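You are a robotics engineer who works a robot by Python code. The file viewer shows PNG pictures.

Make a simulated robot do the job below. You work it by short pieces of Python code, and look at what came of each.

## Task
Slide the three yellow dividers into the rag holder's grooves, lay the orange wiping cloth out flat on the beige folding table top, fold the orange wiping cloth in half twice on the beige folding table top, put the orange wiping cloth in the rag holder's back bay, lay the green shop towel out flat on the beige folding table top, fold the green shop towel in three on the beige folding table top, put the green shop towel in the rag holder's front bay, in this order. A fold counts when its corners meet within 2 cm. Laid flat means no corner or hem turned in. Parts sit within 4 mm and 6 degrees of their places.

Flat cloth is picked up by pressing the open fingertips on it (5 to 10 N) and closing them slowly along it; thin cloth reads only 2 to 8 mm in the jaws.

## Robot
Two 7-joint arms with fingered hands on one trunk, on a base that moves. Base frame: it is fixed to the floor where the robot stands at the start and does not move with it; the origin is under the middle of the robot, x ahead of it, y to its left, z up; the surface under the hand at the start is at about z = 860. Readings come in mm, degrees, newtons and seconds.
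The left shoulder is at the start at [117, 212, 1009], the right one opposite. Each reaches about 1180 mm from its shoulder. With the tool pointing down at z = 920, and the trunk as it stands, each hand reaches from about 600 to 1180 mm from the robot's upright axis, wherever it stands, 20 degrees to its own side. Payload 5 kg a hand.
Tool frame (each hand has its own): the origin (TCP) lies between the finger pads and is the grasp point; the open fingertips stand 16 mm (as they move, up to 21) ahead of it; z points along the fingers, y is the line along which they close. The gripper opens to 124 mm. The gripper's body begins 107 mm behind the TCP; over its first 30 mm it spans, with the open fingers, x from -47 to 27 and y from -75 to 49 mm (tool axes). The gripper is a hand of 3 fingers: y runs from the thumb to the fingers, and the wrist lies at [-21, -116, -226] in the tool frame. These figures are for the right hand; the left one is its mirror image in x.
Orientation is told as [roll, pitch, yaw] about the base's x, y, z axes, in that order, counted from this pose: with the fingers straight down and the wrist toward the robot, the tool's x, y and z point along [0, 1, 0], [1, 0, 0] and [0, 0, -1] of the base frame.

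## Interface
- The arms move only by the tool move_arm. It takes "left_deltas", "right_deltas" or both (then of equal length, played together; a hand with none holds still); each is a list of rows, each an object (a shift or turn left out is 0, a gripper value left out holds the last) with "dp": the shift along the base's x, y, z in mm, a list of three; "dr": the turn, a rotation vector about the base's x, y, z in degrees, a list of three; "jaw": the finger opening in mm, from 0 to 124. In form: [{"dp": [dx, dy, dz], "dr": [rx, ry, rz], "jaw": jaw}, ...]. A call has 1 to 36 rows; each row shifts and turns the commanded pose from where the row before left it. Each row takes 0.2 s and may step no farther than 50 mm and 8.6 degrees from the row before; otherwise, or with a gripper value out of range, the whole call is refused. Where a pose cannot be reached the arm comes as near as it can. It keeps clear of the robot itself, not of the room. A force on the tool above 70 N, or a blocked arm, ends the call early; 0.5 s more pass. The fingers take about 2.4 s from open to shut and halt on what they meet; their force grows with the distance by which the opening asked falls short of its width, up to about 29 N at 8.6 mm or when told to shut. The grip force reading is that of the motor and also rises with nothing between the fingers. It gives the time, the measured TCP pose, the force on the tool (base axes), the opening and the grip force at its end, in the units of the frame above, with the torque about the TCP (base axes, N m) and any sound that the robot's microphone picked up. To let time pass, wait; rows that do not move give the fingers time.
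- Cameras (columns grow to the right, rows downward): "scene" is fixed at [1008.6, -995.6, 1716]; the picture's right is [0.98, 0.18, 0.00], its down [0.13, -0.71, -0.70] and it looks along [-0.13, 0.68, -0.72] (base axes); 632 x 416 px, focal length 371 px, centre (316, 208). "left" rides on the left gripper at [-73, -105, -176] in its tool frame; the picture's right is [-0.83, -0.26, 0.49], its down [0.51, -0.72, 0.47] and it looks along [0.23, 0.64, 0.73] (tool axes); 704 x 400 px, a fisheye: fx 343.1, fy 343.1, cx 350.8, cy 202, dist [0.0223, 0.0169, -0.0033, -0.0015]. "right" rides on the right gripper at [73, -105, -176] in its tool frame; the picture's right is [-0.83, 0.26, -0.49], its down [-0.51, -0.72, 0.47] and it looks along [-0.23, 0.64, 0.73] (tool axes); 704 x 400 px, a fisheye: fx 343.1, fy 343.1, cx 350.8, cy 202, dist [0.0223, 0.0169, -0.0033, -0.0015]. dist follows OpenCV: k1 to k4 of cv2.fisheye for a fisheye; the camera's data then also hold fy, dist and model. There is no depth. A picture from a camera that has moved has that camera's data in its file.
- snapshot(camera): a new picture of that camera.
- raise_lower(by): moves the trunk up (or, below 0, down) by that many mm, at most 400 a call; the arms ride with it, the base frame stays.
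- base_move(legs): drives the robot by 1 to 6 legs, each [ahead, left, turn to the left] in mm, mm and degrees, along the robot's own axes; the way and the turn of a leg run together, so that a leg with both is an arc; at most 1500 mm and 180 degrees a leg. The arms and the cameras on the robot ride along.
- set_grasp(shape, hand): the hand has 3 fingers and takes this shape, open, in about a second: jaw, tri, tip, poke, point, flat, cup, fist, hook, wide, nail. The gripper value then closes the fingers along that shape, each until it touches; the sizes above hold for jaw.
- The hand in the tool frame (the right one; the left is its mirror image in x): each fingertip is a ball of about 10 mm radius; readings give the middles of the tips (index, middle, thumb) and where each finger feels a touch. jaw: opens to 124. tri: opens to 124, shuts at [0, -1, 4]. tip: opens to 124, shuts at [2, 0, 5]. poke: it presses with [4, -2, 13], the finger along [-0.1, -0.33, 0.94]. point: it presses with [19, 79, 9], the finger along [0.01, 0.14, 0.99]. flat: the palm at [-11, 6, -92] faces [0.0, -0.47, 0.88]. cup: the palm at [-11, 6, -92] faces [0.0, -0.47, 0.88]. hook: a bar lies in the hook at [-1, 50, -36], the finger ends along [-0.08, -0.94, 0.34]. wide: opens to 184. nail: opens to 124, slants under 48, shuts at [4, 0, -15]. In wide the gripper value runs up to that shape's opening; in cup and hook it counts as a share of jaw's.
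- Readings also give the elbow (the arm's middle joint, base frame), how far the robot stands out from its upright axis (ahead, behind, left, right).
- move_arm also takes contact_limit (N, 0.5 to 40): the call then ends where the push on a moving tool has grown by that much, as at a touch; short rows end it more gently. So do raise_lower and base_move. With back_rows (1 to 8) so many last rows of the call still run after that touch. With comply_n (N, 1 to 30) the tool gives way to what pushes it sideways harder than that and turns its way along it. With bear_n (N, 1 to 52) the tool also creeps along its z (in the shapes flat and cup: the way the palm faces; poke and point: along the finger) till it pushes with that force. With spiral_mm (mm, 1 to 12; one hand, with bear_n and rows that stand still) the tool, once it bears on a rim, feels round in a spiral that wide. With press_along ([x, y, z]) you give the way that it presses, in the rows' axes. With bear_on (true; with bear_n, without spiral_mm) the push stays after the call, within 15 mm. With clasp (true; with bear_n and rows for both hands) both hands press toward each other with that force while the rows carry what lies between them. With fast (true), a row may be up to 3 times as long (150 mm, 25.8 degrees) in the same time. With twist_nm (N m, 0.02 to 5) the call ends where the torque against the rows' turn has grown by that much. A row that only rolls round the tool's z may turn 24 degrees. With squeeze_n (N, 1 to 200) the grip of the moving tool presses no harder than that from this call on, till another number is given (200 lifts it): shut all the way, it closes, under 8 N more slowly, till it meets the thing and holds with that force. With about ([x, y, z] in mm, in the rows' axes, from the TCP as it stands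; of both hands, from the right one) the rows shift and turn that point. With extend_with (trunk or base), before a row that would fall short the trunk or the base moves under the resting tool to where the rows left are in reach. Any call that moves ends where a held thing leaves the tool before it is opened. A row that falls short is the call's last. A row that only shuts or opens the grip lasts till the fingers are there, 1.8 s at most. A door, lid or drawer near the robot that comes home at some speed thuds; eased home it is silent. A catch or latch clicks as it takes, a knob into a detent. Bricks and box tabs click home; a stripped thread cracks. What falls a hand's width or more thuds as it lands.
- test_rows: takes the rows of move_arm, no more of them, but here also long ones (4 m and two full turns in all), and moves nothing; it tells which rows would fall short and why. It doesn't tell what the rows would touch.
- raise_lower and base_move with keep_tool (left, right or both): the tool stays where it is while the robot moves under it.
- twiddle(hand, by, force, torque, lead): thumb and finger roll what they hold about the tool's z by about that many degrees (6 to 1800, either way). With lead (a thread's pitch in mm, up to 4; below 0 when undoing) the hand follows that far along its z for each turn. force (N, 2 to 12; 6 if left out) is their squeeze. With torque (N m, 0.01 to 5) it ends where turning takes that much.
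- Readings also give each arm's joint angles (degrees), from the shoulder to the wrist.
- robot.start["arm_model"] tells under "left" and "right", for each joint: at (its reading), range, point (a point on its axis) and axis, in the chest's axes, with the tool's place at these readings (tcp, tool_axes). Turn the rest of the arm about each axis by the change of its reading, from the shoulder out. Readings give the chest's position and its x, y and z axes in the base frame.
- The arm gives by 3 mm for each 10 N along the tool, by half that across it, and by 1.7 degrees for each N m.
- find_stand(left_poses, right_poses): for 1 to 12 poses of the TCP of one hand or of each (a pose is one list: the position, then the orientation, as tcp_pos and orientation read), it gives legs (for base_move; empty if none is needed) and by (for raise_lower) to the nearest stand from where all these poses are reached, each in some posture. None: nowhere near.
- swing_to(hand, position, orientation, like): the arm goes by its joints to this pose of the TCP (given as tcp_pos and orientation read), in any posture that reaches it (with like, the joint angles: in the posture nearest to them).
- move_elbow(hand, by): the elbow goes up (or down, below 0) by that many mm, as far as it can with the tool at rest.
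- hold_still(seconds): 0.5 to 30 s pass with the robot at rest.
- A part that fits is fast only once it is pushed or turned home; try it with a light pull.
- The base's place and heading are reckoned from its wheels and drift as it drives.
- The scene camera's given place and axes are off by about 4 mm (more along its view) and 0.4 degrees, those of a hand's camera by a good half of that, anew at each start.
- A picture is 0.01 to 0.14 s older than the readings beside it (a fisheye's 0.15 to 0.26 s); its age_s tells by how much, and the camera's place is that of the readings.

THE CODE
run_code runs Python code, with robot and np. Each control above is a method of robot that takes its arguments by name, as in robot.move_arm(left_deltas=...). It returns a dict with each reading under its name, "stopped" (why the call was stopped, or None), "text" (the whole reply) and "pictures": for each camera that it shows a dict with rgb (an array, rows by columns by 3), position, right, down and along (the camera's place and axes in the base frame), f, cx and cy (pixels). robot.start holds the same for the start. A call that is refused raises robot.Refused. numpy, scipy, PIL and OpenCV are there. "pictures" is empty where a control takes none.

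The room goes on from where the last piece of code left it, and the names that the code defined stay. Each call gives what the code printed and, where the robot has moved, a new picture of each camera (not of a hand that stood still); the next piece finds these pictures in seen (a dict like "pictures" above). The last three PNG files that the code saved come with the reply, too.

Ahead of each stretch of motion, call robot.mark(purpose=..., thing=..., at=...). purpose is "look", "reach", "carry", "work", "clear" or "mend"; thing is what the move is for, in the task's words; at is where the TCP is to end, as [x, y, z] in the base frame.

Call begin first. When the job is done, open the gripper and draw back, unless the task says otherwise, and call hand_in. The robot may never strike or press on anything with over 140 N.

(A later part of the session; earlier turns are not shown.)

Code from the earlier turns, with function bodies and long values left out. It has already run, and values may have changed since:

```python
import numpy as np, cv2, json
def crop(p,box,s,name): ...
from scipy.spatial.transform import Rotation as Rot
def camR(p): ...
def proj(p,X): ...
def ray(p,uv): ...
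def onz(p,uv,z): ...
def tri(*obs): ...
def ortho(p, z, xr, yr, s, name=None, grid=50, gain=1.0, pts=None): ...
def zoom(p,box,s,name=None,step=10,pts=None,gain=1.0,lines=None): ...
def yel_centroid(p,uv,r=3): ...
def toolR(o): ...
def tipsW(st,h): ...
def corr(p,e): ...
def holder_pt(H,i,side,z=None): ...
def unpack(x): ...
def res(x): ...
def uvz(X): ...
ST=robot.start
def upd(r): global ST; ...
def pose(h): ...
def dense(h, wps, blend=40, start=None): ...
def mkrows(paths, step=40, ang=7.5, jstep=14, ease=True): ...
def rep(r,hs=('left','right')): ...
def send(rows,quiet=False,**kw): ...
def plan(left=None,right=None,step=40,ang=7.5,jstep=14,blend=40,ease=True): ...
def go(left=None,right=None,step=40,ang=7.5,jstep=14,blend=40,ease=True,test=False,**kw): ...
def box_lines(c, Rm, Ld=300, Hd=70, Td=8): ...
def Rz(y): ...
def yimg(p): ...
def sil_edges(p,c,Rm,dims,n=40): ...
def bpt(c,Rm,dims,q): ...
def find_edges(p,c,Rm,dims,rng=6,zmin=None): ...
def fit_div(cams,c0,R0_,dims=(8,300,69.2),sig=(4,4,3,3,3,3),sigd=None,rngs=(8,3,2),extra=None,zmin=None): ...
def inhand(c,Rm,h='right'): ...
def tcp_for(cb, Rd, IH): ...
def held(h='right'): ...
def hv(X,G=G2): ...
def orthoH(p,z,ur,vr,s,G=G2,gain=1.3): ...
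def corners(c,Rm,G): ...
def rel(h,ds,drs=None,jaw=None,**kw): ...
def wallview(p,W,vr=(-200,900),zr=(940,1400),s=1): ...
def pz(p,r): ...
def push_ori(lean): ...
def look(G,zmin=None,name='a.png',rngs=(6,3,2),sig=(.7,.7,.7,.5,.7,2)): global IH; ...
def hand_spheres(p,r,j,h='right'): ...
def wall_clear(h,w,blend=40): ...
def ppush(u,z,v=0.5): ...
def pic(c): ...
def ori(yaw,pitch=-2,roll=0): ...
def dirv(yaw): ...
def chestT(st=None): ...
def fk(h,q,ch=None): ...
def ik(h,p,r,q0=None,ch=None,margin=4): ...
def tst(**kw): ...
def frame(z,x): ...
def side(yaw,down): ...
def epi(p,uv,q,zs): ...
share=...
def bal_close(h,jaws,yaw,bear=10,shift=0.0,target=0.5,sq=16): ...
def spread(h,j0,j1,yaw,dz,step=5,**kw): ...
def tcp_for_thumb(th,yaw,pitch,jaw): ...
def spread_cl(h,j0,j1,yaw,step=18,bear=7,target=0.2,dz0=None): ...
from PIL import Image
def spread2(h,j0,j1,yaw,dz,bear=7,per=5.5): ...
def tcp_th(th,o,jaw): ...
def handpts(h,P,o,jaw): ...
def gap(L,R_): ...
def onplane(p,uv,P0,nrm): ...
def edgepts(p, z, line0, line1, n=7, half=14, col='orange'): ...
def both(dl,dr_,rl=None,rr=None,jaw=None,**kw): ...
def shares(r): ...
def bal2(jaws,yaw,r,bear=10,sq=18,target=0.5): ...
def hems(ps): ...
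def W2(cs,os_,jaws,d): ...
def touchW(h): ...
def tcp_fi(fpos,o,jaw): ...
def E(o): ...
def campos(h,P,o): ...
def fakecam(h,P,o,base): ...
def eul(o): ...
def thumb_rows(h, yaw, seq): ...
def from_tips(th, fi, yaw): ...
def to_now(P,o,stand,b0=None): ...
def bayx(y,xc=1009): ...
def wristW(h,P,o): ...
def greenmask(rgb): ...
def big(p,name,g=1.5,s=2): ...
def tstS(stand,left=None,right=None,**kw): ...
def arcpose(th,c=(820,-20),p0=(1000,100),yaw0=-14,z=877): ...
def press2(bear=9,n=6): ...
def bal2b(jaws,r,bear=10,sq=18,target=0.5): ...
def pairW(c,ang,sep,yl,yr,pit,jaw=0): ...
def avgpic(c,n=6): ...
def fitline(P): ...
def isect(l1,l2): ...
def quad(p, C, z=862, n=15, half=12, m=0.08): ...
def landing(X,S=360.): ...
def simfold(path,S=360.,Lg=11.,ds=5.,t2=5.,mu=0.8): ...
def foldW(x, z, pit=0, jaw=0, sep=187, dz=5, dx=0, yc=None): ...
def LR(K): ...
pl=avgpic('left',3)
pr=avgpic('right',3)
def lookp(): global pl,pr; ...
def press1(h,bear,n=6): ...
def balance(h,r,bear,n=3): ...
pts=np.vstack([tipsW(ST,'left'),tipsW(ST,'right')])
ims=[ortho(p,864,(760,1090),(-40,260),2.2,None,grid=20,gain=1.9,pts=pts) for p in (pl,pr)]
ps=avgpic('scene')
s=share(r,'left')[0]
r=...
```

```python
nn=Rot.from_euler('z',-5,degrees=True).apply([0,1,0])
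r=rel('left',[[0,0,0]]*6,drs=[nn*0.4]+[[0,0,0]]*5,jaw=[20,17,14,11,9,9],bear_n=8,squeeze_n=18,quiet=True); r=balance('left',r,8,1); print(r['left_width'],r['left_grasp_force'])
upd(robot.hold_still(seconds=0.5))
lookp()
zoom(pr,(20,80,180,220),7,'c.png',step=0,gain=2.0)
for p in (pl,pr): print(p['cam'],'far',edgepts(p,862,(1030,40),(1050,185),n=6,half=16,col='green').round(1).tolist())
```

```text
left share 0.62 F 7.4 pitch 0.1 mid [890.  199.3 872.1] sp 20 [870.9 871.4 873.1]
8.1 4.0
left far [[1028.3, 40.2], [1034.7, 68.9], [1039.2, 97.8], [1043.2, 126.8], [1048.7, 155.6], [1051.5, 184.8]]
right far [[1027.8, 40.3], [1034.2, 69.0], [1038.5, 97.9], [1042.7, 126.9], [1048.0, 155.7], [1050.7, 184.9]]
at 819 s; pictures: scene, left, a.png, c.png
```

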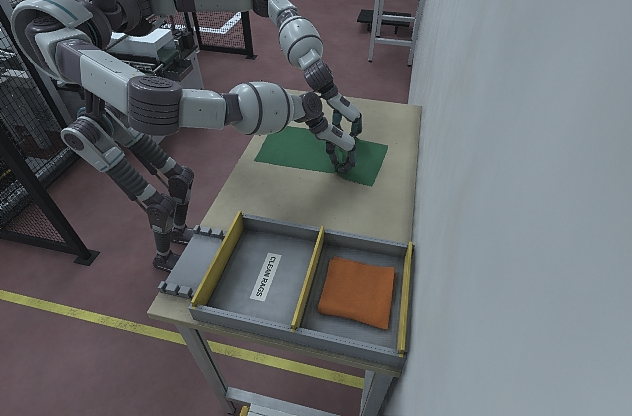

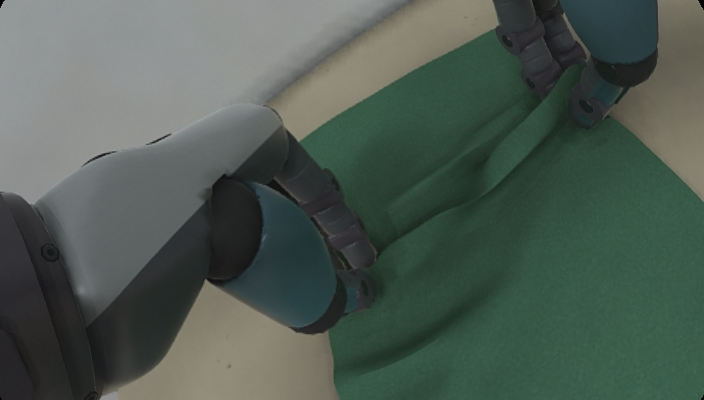

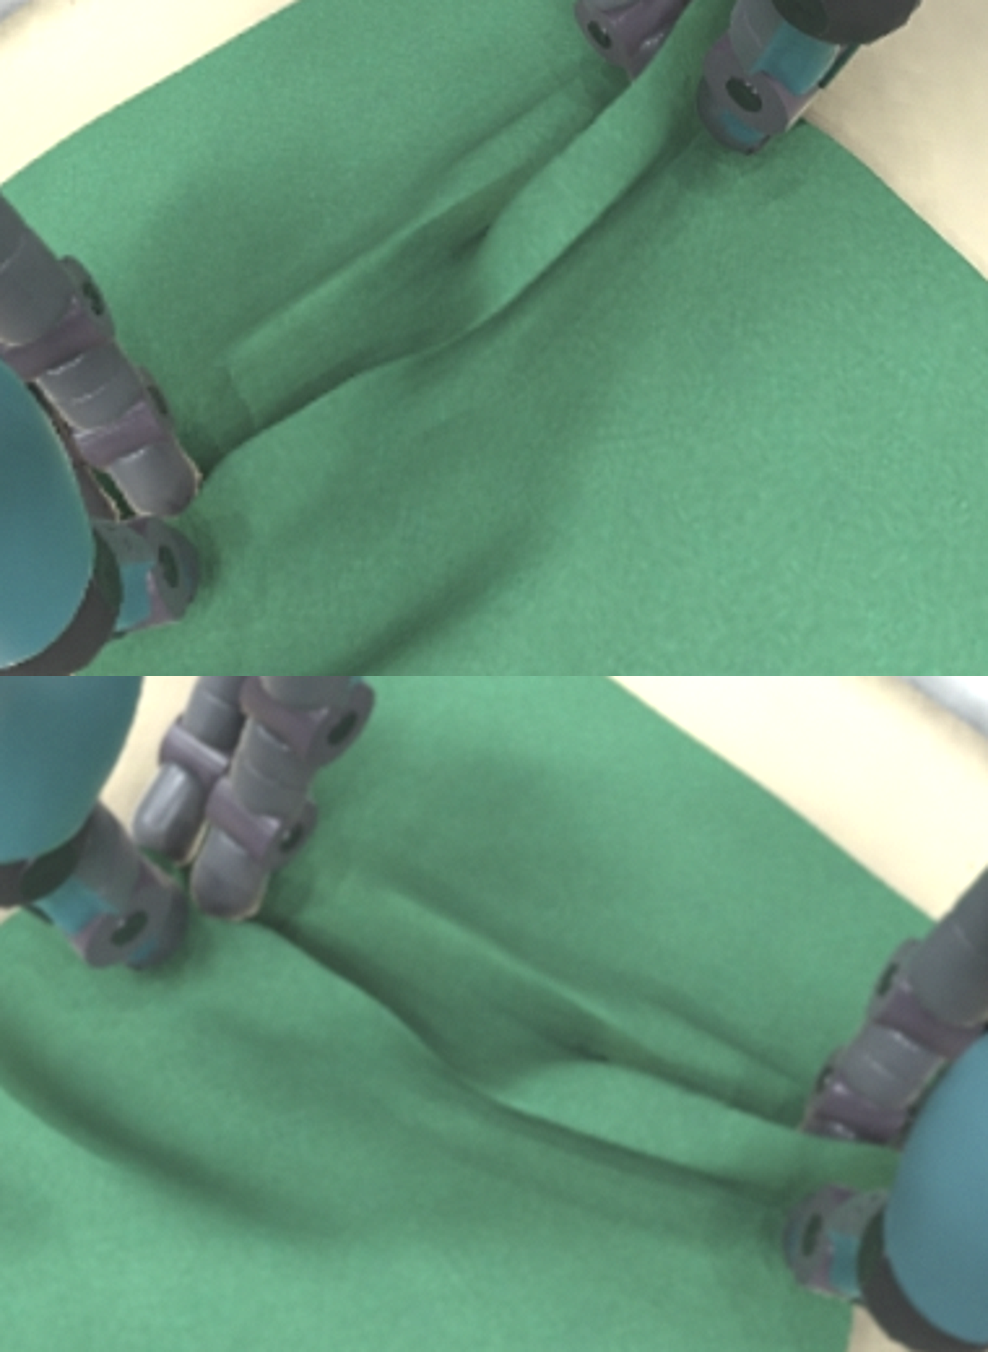

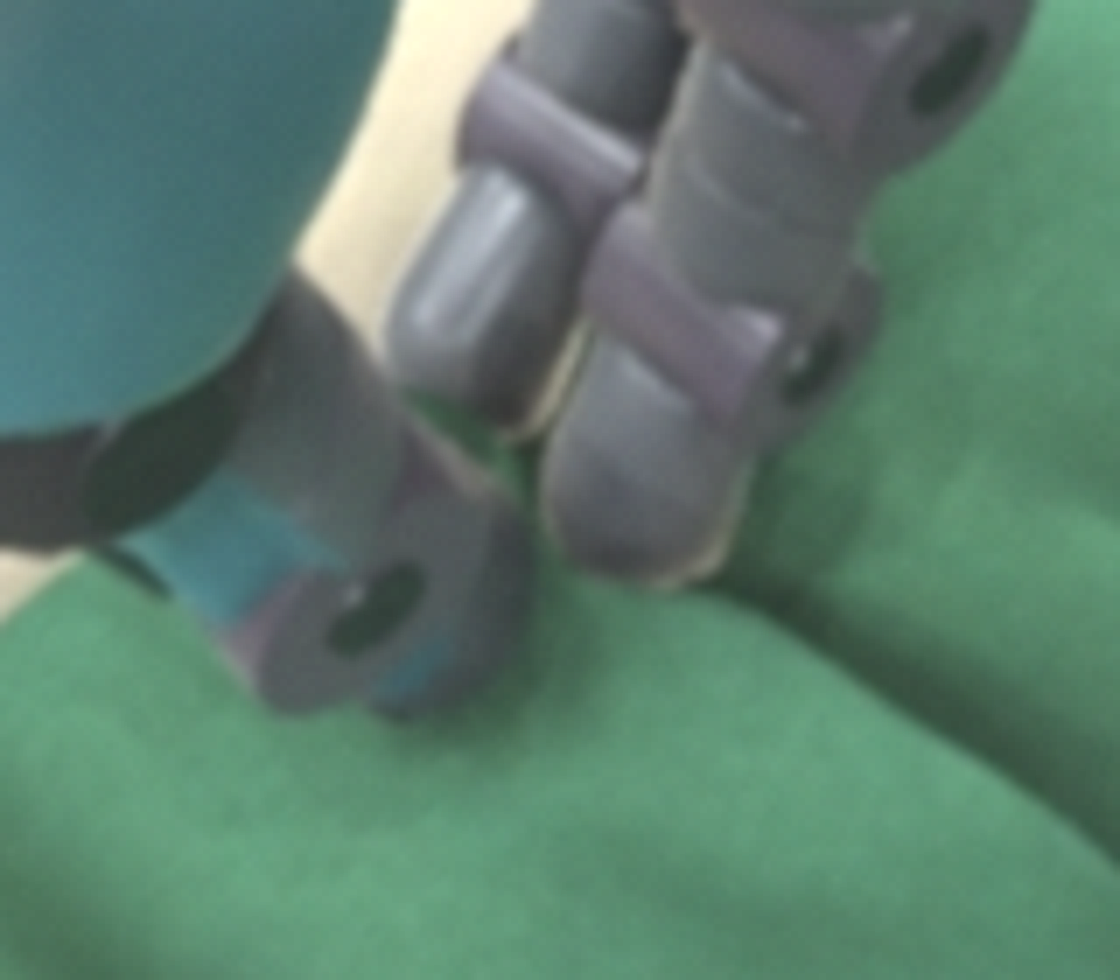

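```python
robot.mark(purpose='mend',thing='green shop towel',at=[872,199,876])
r=rel('left',[[0,0,5],[0,0,8],[-2,0,3],[-2,0,0],[0,0,0]],jaw=[10,16,28,42,54],quiet=True)
go(left=[((886,198,881),ori(-6,-0.2),54)],quiet=True)
r=press1('left',4.5); r=balance('left',r,4.5,1)
r=rel('left',[[-1.0,0.1,0]]*10+[[0,0,0]],jaw=list(np.linspace(54,100,11)[1:])+[100],bear_n=4.5,quiet=True); r=balance('left',r,4.5,1); print(tipsW(ST,'left').round(1),r['left_grasp_force'])
r=rel('right',[[0,0,8],[0,0,12],[0,0,8]],squeeze_n=18)
upd(robot.hold_still(seconds=0.5))
lookp()
pts=np.vstack([tipsW(ST,'left'),tipsW(ST,'right')])
ims=[ortho(p,864,(760,1090),(-40,260),2.2,None,grid=20,gain=1.9,pts=pts) for p in (pl,pr)]
Image.fromarray(np.hstack(ims)).save('b.png')
```

```text
left share 0.17 F 4.9 pitch -0.1 mid [884.9 201.4 872.8] sp 74 [872.6 872.1 873.2]
left share 0.40 F 5.8 pitch -0.3 mid [875.  199.5 871.3] sp 118 [871.6 871.3 871.1]
[[930.1 183.4 871.6]
 [937.8 206.5 871.3]
 [816.  204.  871.1]] 6.9
right [896.1, 19.5, 907.6] [-0.2, -0.2, -2.8] F [-0.6, -0.5, 0.2] T [-0.01, 0.03, -0.01] w 5.4 g 18.0
  | right joints allow a turn about the tool's z of: [130.0, -30.0] / stops so far: 1
at 830 s; pictures: scene, right, left, a.png, b.png
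```

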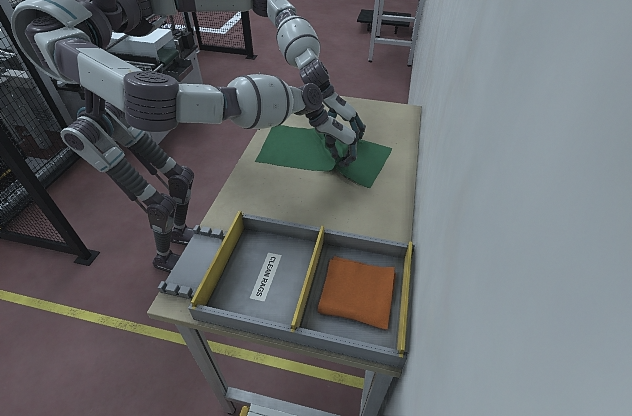

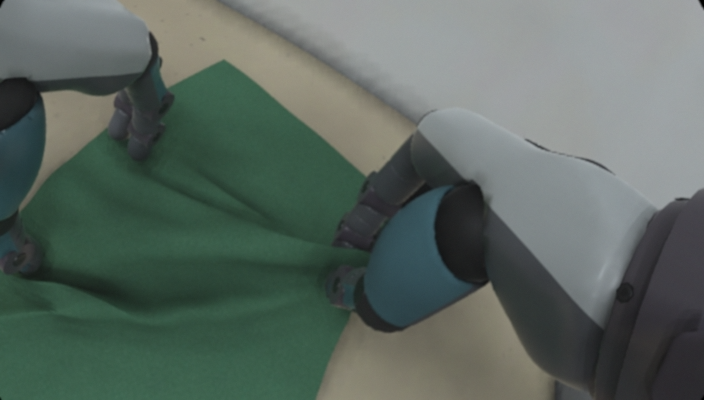

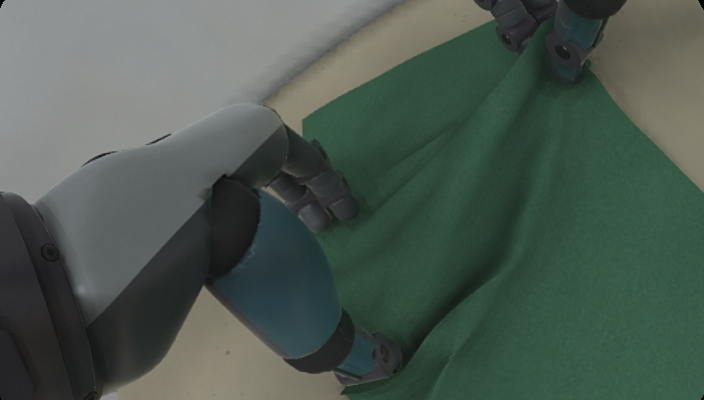

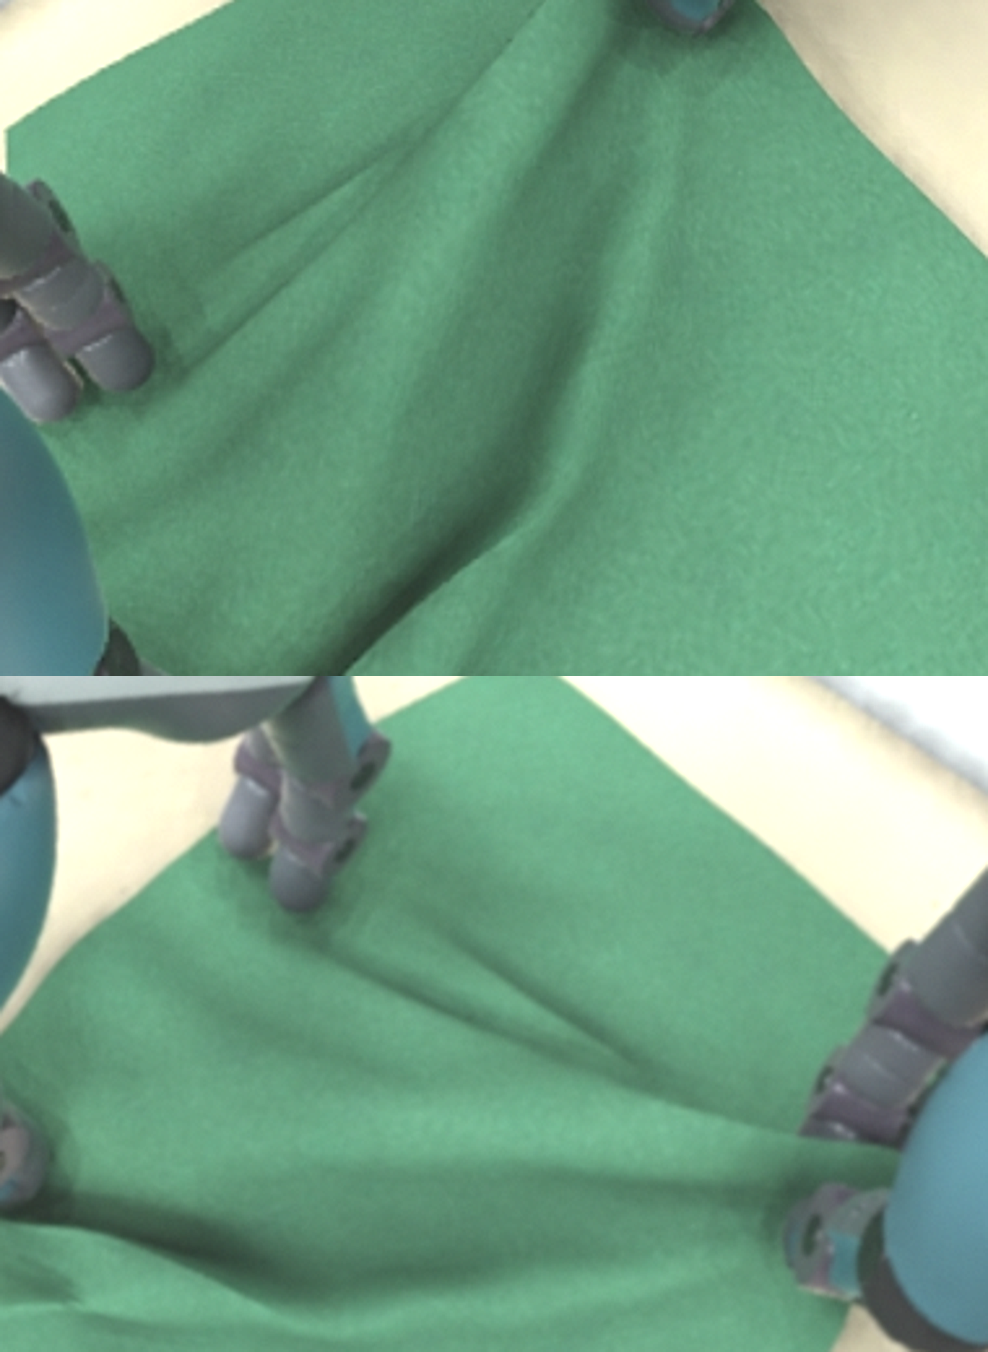

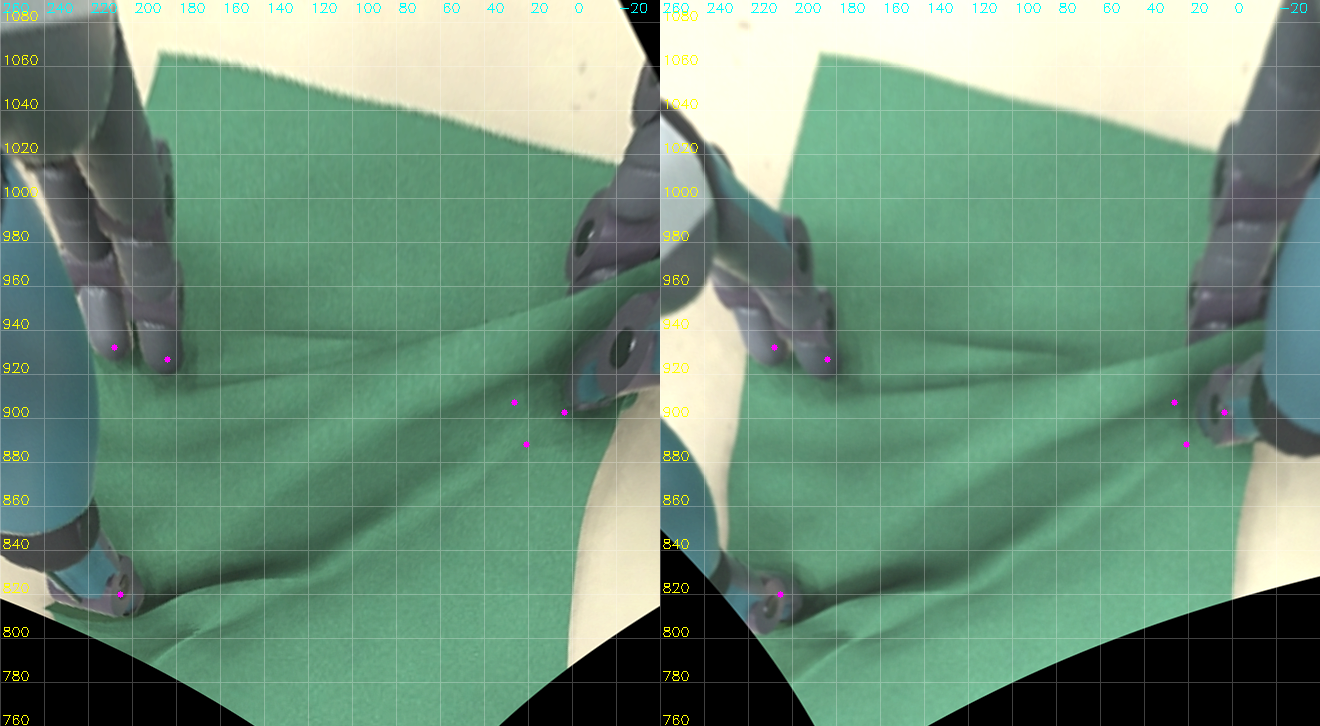

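```python
robot.mark(purpose='reach',thing='green shop towel',at=[890,197,876])
r=rel('left',[[0,0,8],[2,0,12],[5,0,6],[5,0,0],[3,0,0],[0,0,0]],jaw=[100,94,80,66,54,54])
upd(robot.hold_still(seconds=0.6))
lookp()
pts=np.vstack([tipsW(ST,'left'),tipsW(ST,'right')]); print(pts.round(1),ST['right_width'])
ims=[ortho(p,864,(760,1090),(-40,260),2.2,None,grid=20,gain=1.9,pts=pts) for p in (pl,pr)]
Image.fromarray(np.hstack(ims)).save('b.png')
zoom(pr,(10,50,250,290),4.5,'c.png',step=20,gain=2.0)
```

```text
left [890.0, 199.3, 899.6] [0.1, -0.3, -6.0] F [-0.3, 0.4, -0.4] T [0.03, 0.03, 0.04] w 57.4 g 0.1
  | left joints allow a turn about the tool's z of: [120.0, -40.0] / stops so far: 1
[[925.8 187.8 894.2]
 [927.7 211.7 895.4]
 [852.1 203.2 896.5]
 [905.1  26.4 904.5]
 [900.6   3.4 905.7]
 [886.2  20.8 906.8]] 5.4
at 833 s; pictures: scene, left, a.png, b.png, c.png
```

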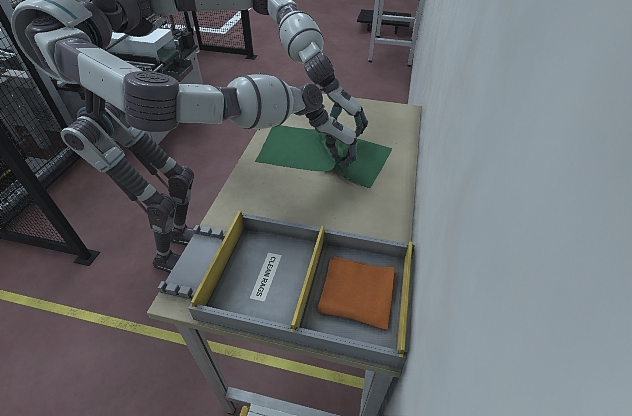

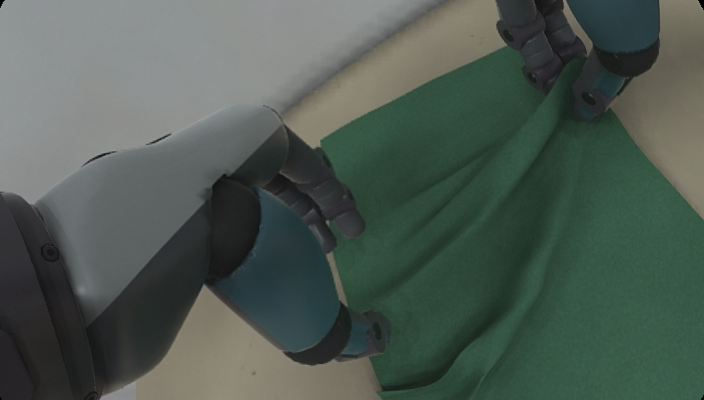

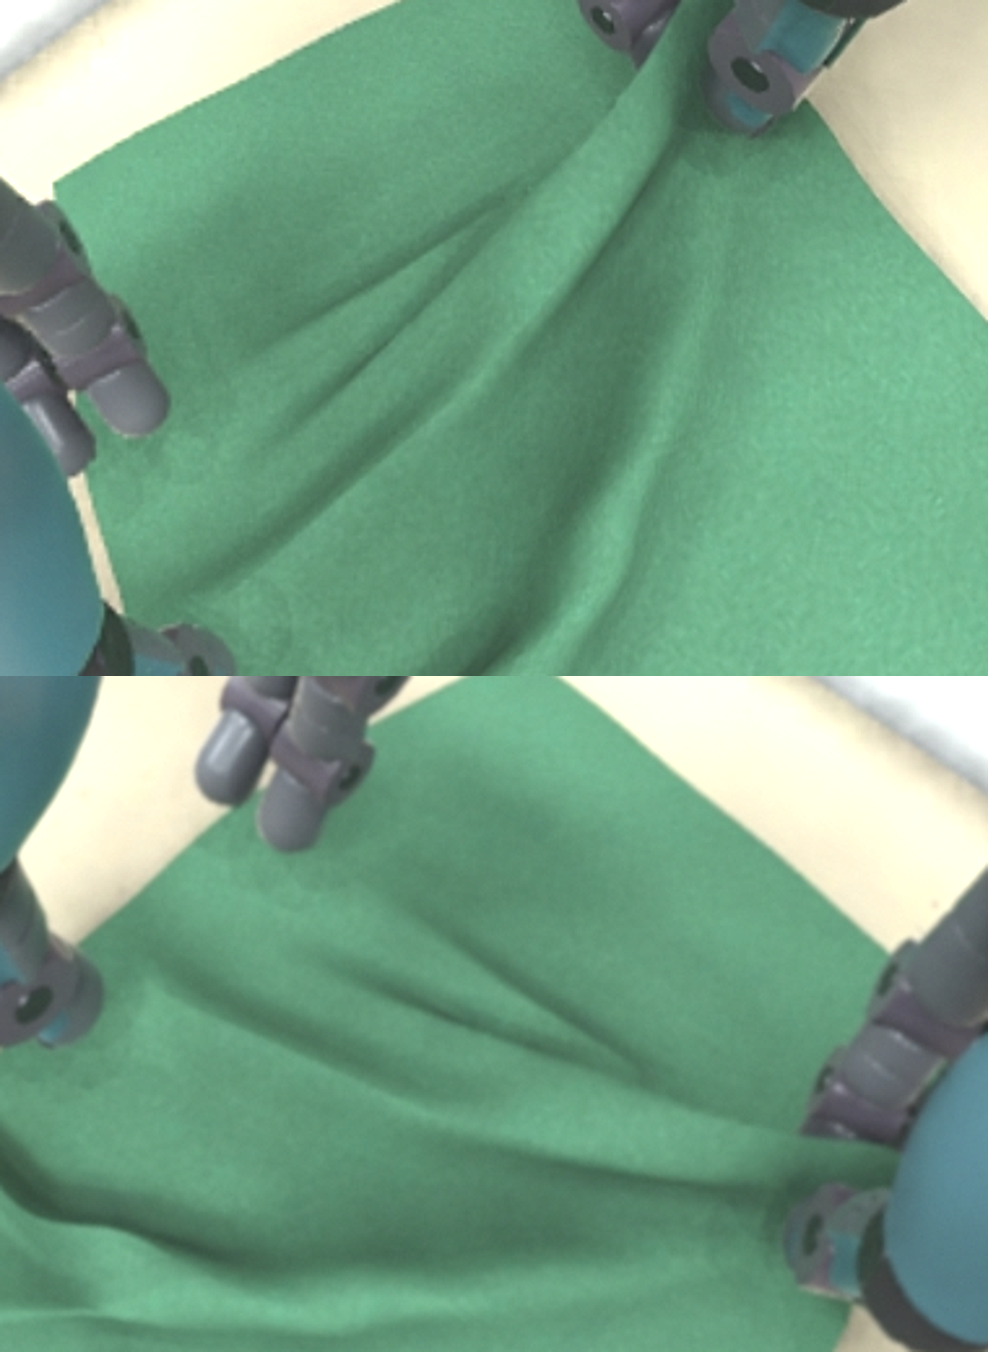

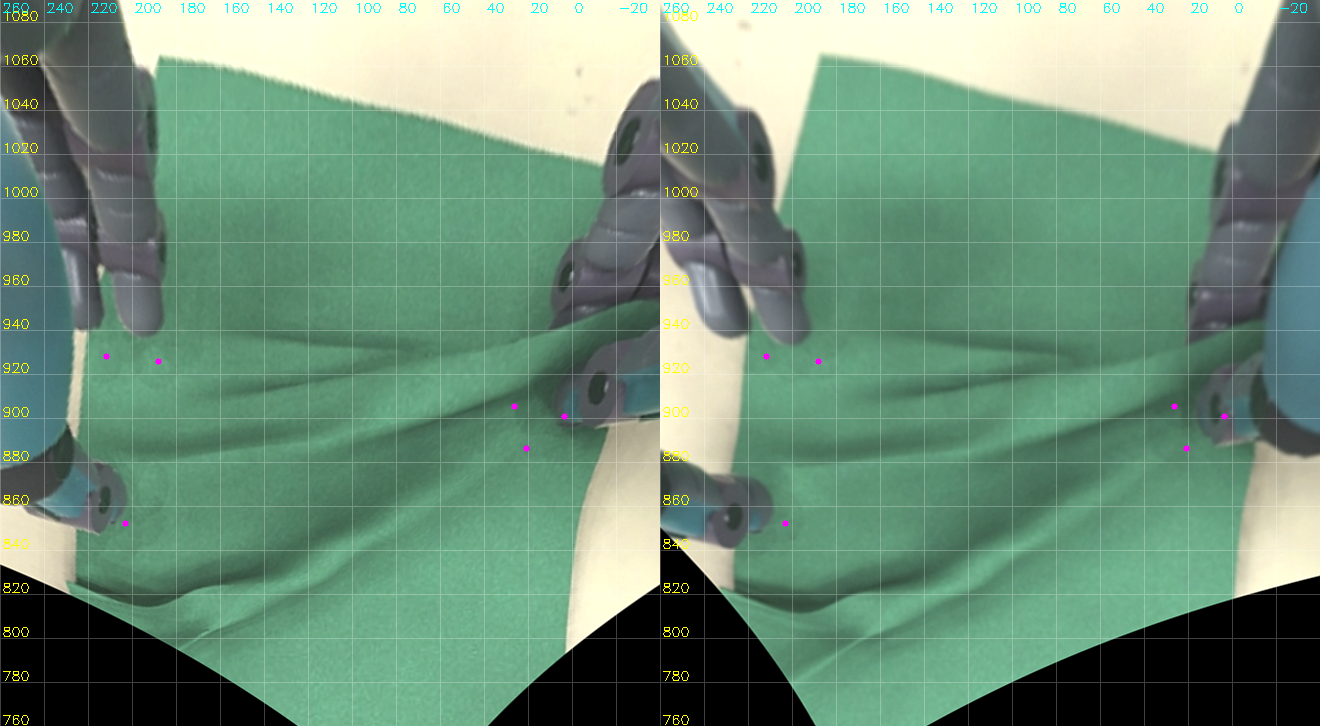

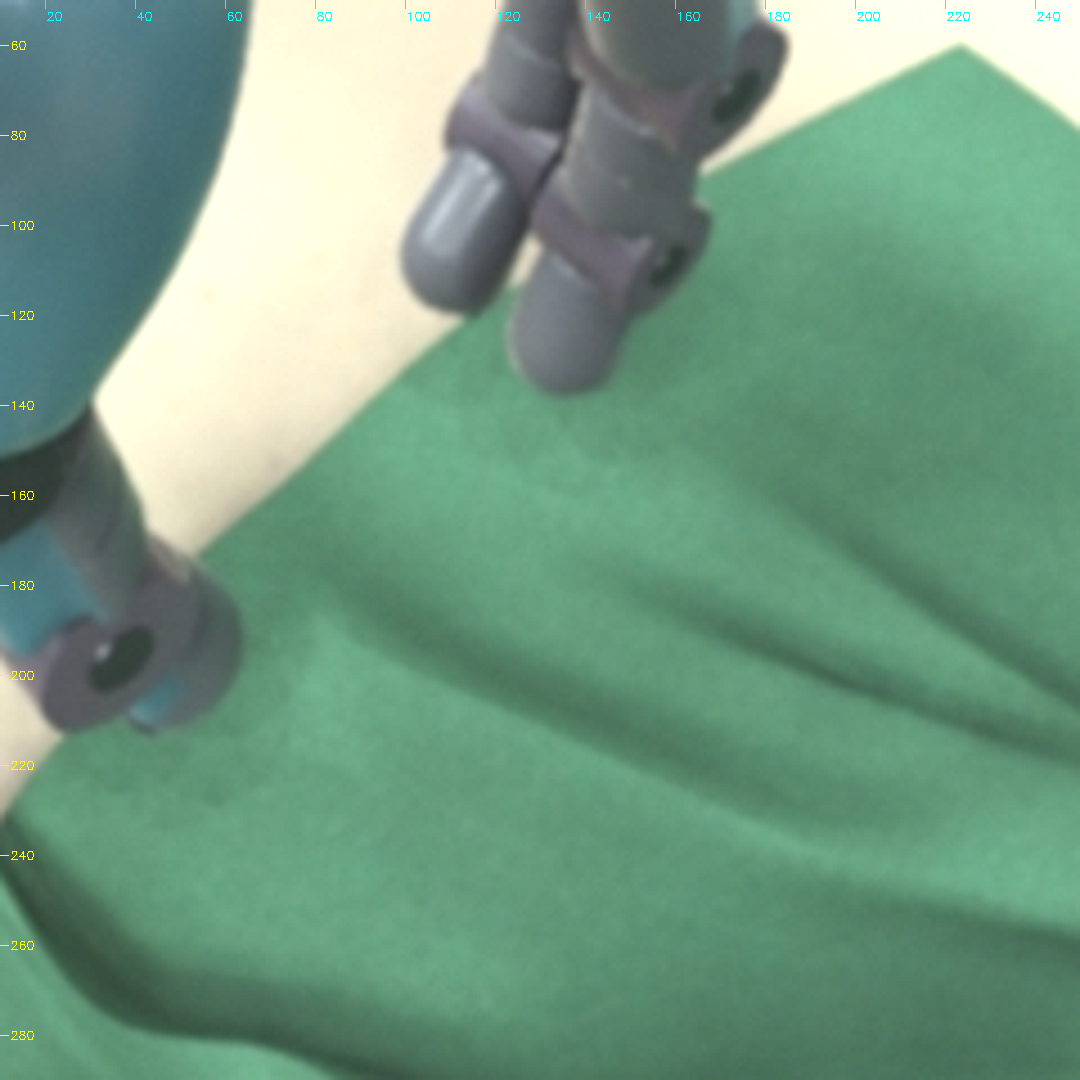

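```python
go(left=[((897,195,890),ori(-8,0.1),24),((897,195,881),ori(-8,0.1),19)],quiet=True)
r=press1('left',10); r=balance('left',r,10,1); print(r['left_width'],tipsW(ST,'left').round(1))
lookp(); a=zoom(pr,(20,80,180,220),5,None,step=0,gain=2.0)
r=rel('left',[[0,0,0]]*5,jaw=[16,13,11,9,9],bear_n=10,squeeze_n=18,quiet=True); r=balance('left',r,10,1); print(r['left_width'],r['left_grasp_force'],tipsW(ST,'left').round(1))
upd(robot.hold_still(seconds=0.5))
lookp(); b=zoom(pr,(20,80,180,220),5,None,step=0,gain=2.0)
Image.fromarray(np.hstack([a,b])).save('c.png')
```

```text
left share 0.91 F 9.0 pitch -0.2 mid [897.3 195.9 873.1] sp 40 [871.8 872.6 873.9]
19.3 [[915.8 182.8 871.8]
 [918.5 207.  872.6]
 [877.5 196.9 873.9]]
left share 0.25 F 10.3 pitch -0.1 mid [897.5 195.8 872.8] sp 32 [872.3 872.5 873.3]
8.8 0.1 [[912.2 183.4 872.3]
 [914.4 207.7 872.5]
 [881.6 196.  873.3]]
at 844 s; pictures: scene, left, a.png, c.png
```

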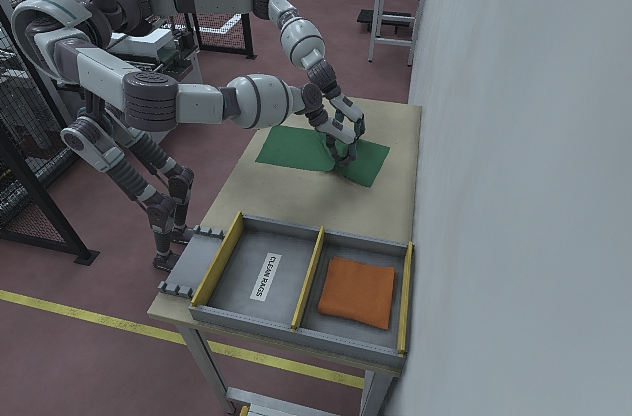

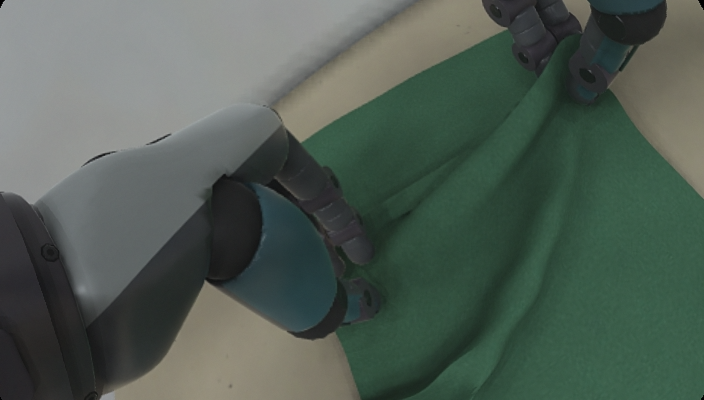

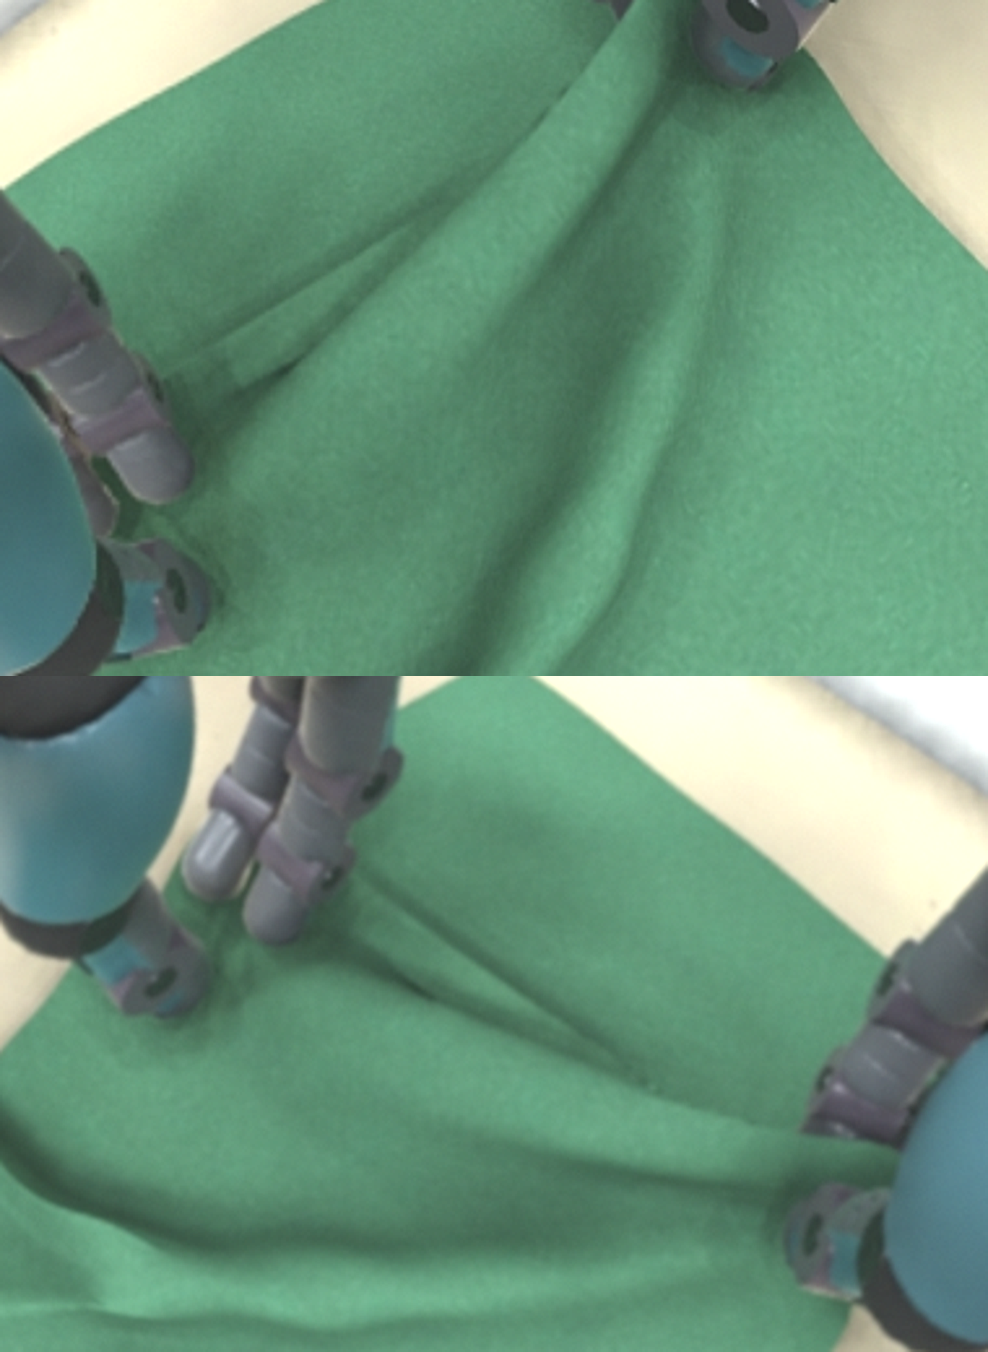

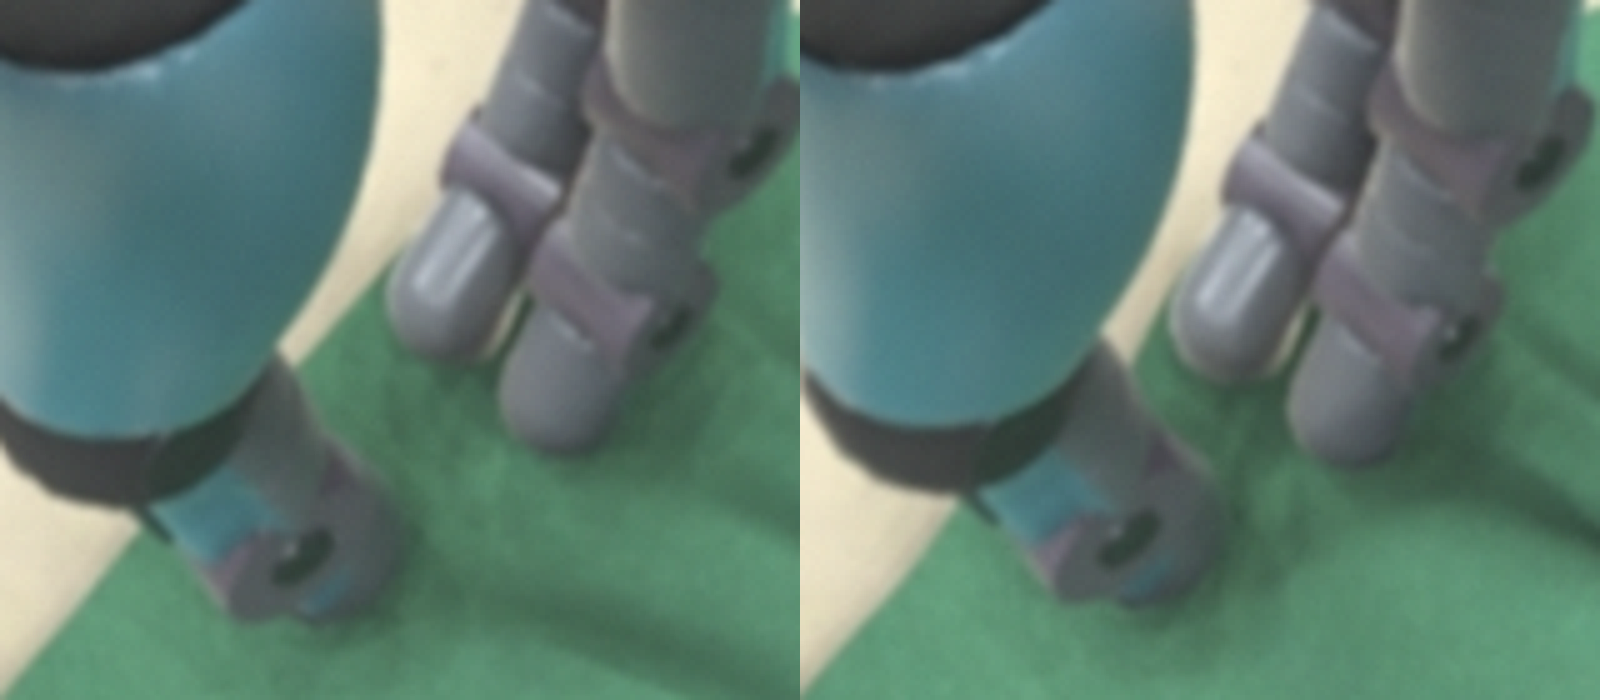

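```python
r=rel('left',[[0,0,0]]*5,jaw=[6,3,0,0,0],bear_n=8,squeeze_n=8,quiet=True); r=balance('left',r,8,1); print(r['left_width'],r['left_grasp_force'],tipsW(ST,'left').round(1))
upd(robot.hold_still(seconds=0.5))
lookp(); a=zoom(pr,(20,80,180,220),5,None,step=0,gain=2.0)
r=rel('left',[[0,0,4],[0,0,5]],squeeze_n=8)
upd(robot.hold_still(seconds=0.5))
lookp(); b=zoom(pr,(20,80,180,220),5,None,step=0,gain=2.0); print(tipsW(ST,'left').round(1))
Image.fromarray(np.hstack([a,b])).save('c.png')
```

```text
left share 1.10 F 7.8 pitch -0.1 mid [898.2 196.1 873.3] sp 15 [872.1 872.3 874.5]
4.9 8.1 [[902.6 185.7 872.1]
 [908.5 207.9 872.3]
 [890.8 195.3 874.5]]
left [898.0, 193.9, 879.5] [-0.2, 0.2, -8.3] F [0.1, 1.0, 0.3] T [0.01, -0.01, -0.01] w 1.4 g 8.3
  | left joints allow a turn about the tool's z of: [110.0, -30.0] / stops so far: 1
[[902.7 186.  875.6]
 [905.7 208.6 875.2]
 [891.7 194.2 877.2]]
at 851 s; pictures: scene, left, a.png, c.png
```

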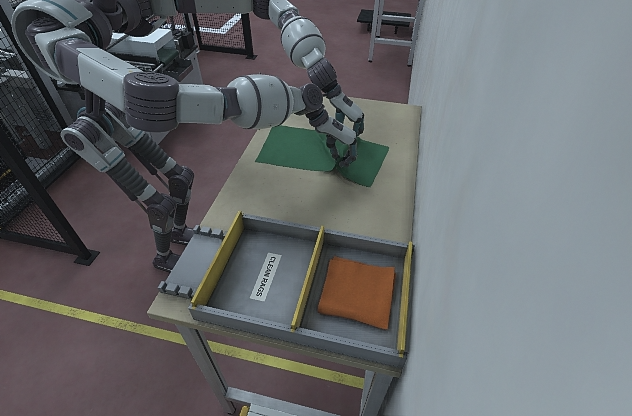

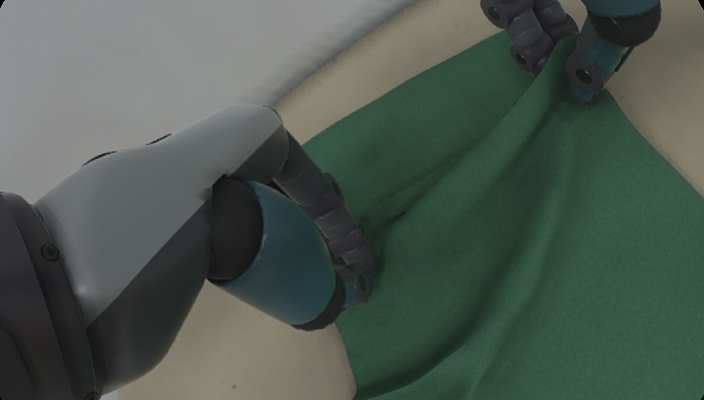

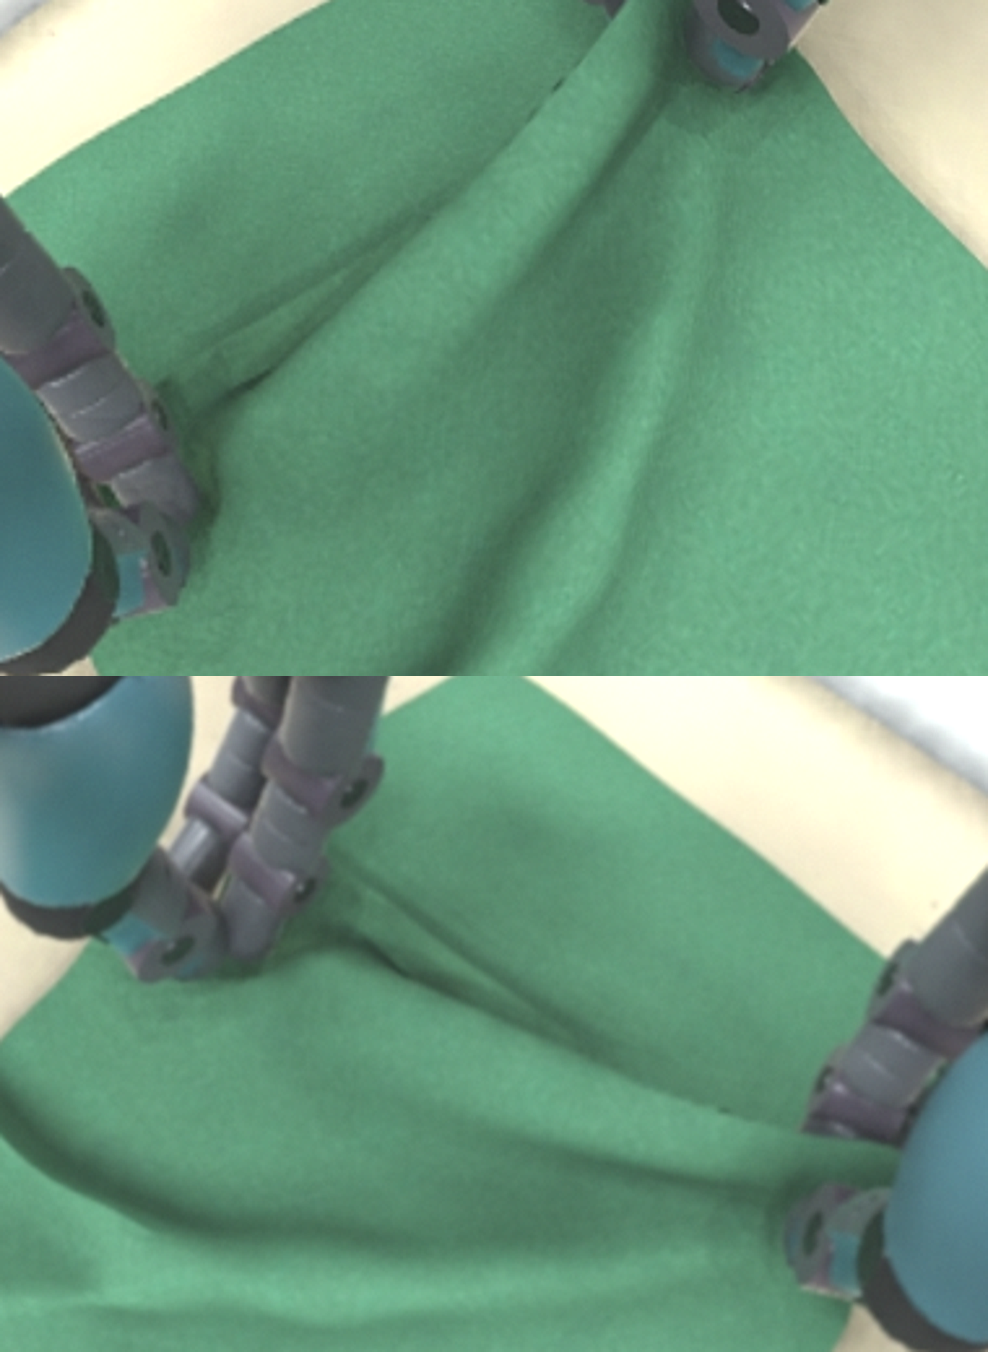

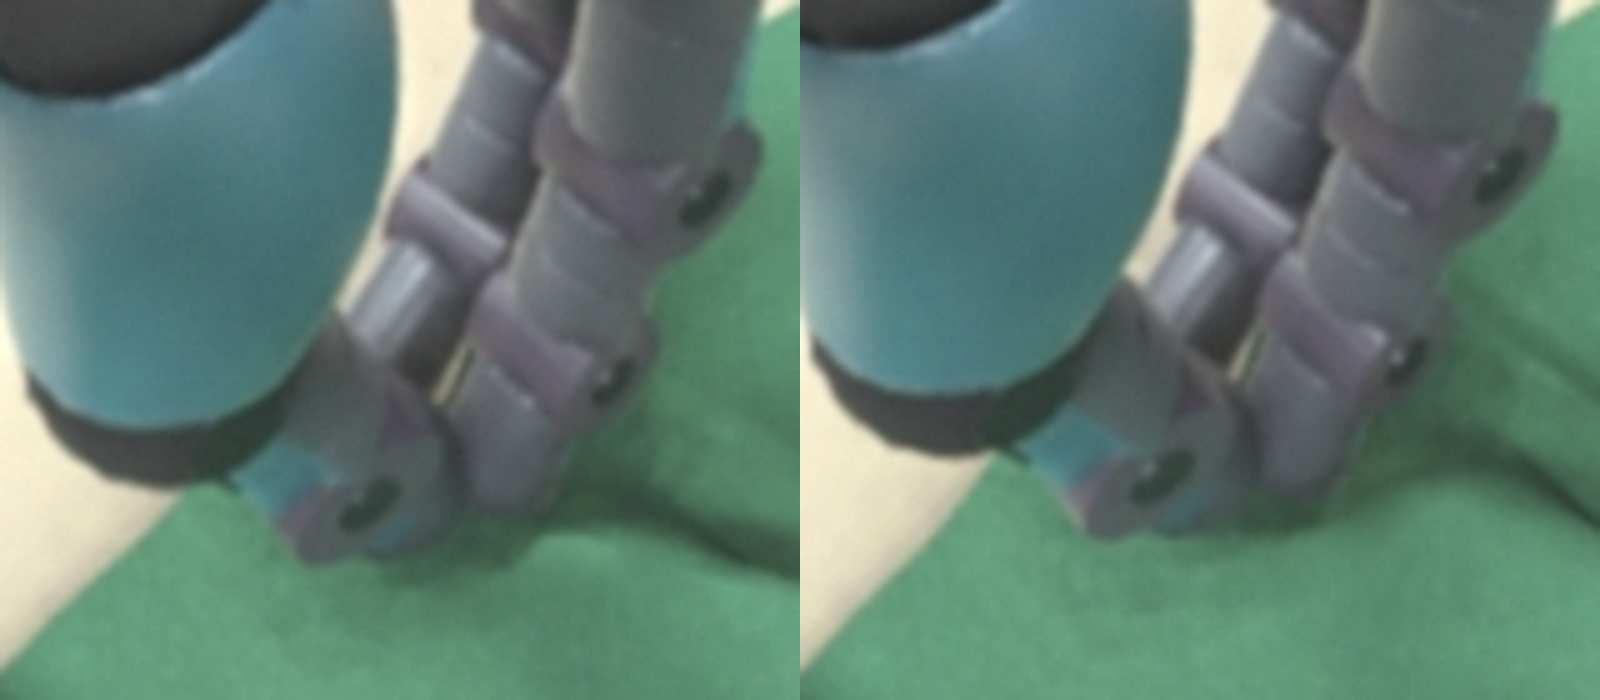

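```python
r=rel('left',[[0,0,8],[0,0,8],[0,0,2],[0,0,0],[0,0,0]],jaw=[10,24,38,50,50],squeeze_n=18)
upd(robot.hold_still(seconds=0.6))
lookp()
pts=np.vstack([tipsW(ST,'left'),tipsW(ST,'right')]); print(pts.round(1),ST['right_width'])
ims=[ortho(p,864,(760,1090),(-40,260),2.2,None,grid=20,gain=1.9,pts=pts) for p in (pl,pr)]
Image.fromarray(np.hstack(ims)).save('b.png')
zoom(pr,(10,50,250,290),4.5,'c.png',step=20,gain=2.0)
```

```text
left [897.0, 196.7, 897.3] [-0.2, 0.2, -8.3] F [0.2, 0.5, -0.4] T [-0.03, -0.02, -0.01] w 47.4 g 0.0
  | left joints allow a turn about the tool's z of: [110.0, -40.0] / stops so far: 1
[[928.5 182.9 891.9]
 [934.1 206.3 892.1]
 [862.9 203.  892.4]
 [905.3  25.3 904.1]
 [900.8   2.3 905.3]
 [888.4  20.2 907. ]] 5.4
at 855 s; pictures: scene, left, a.png, b.png, c.png
```

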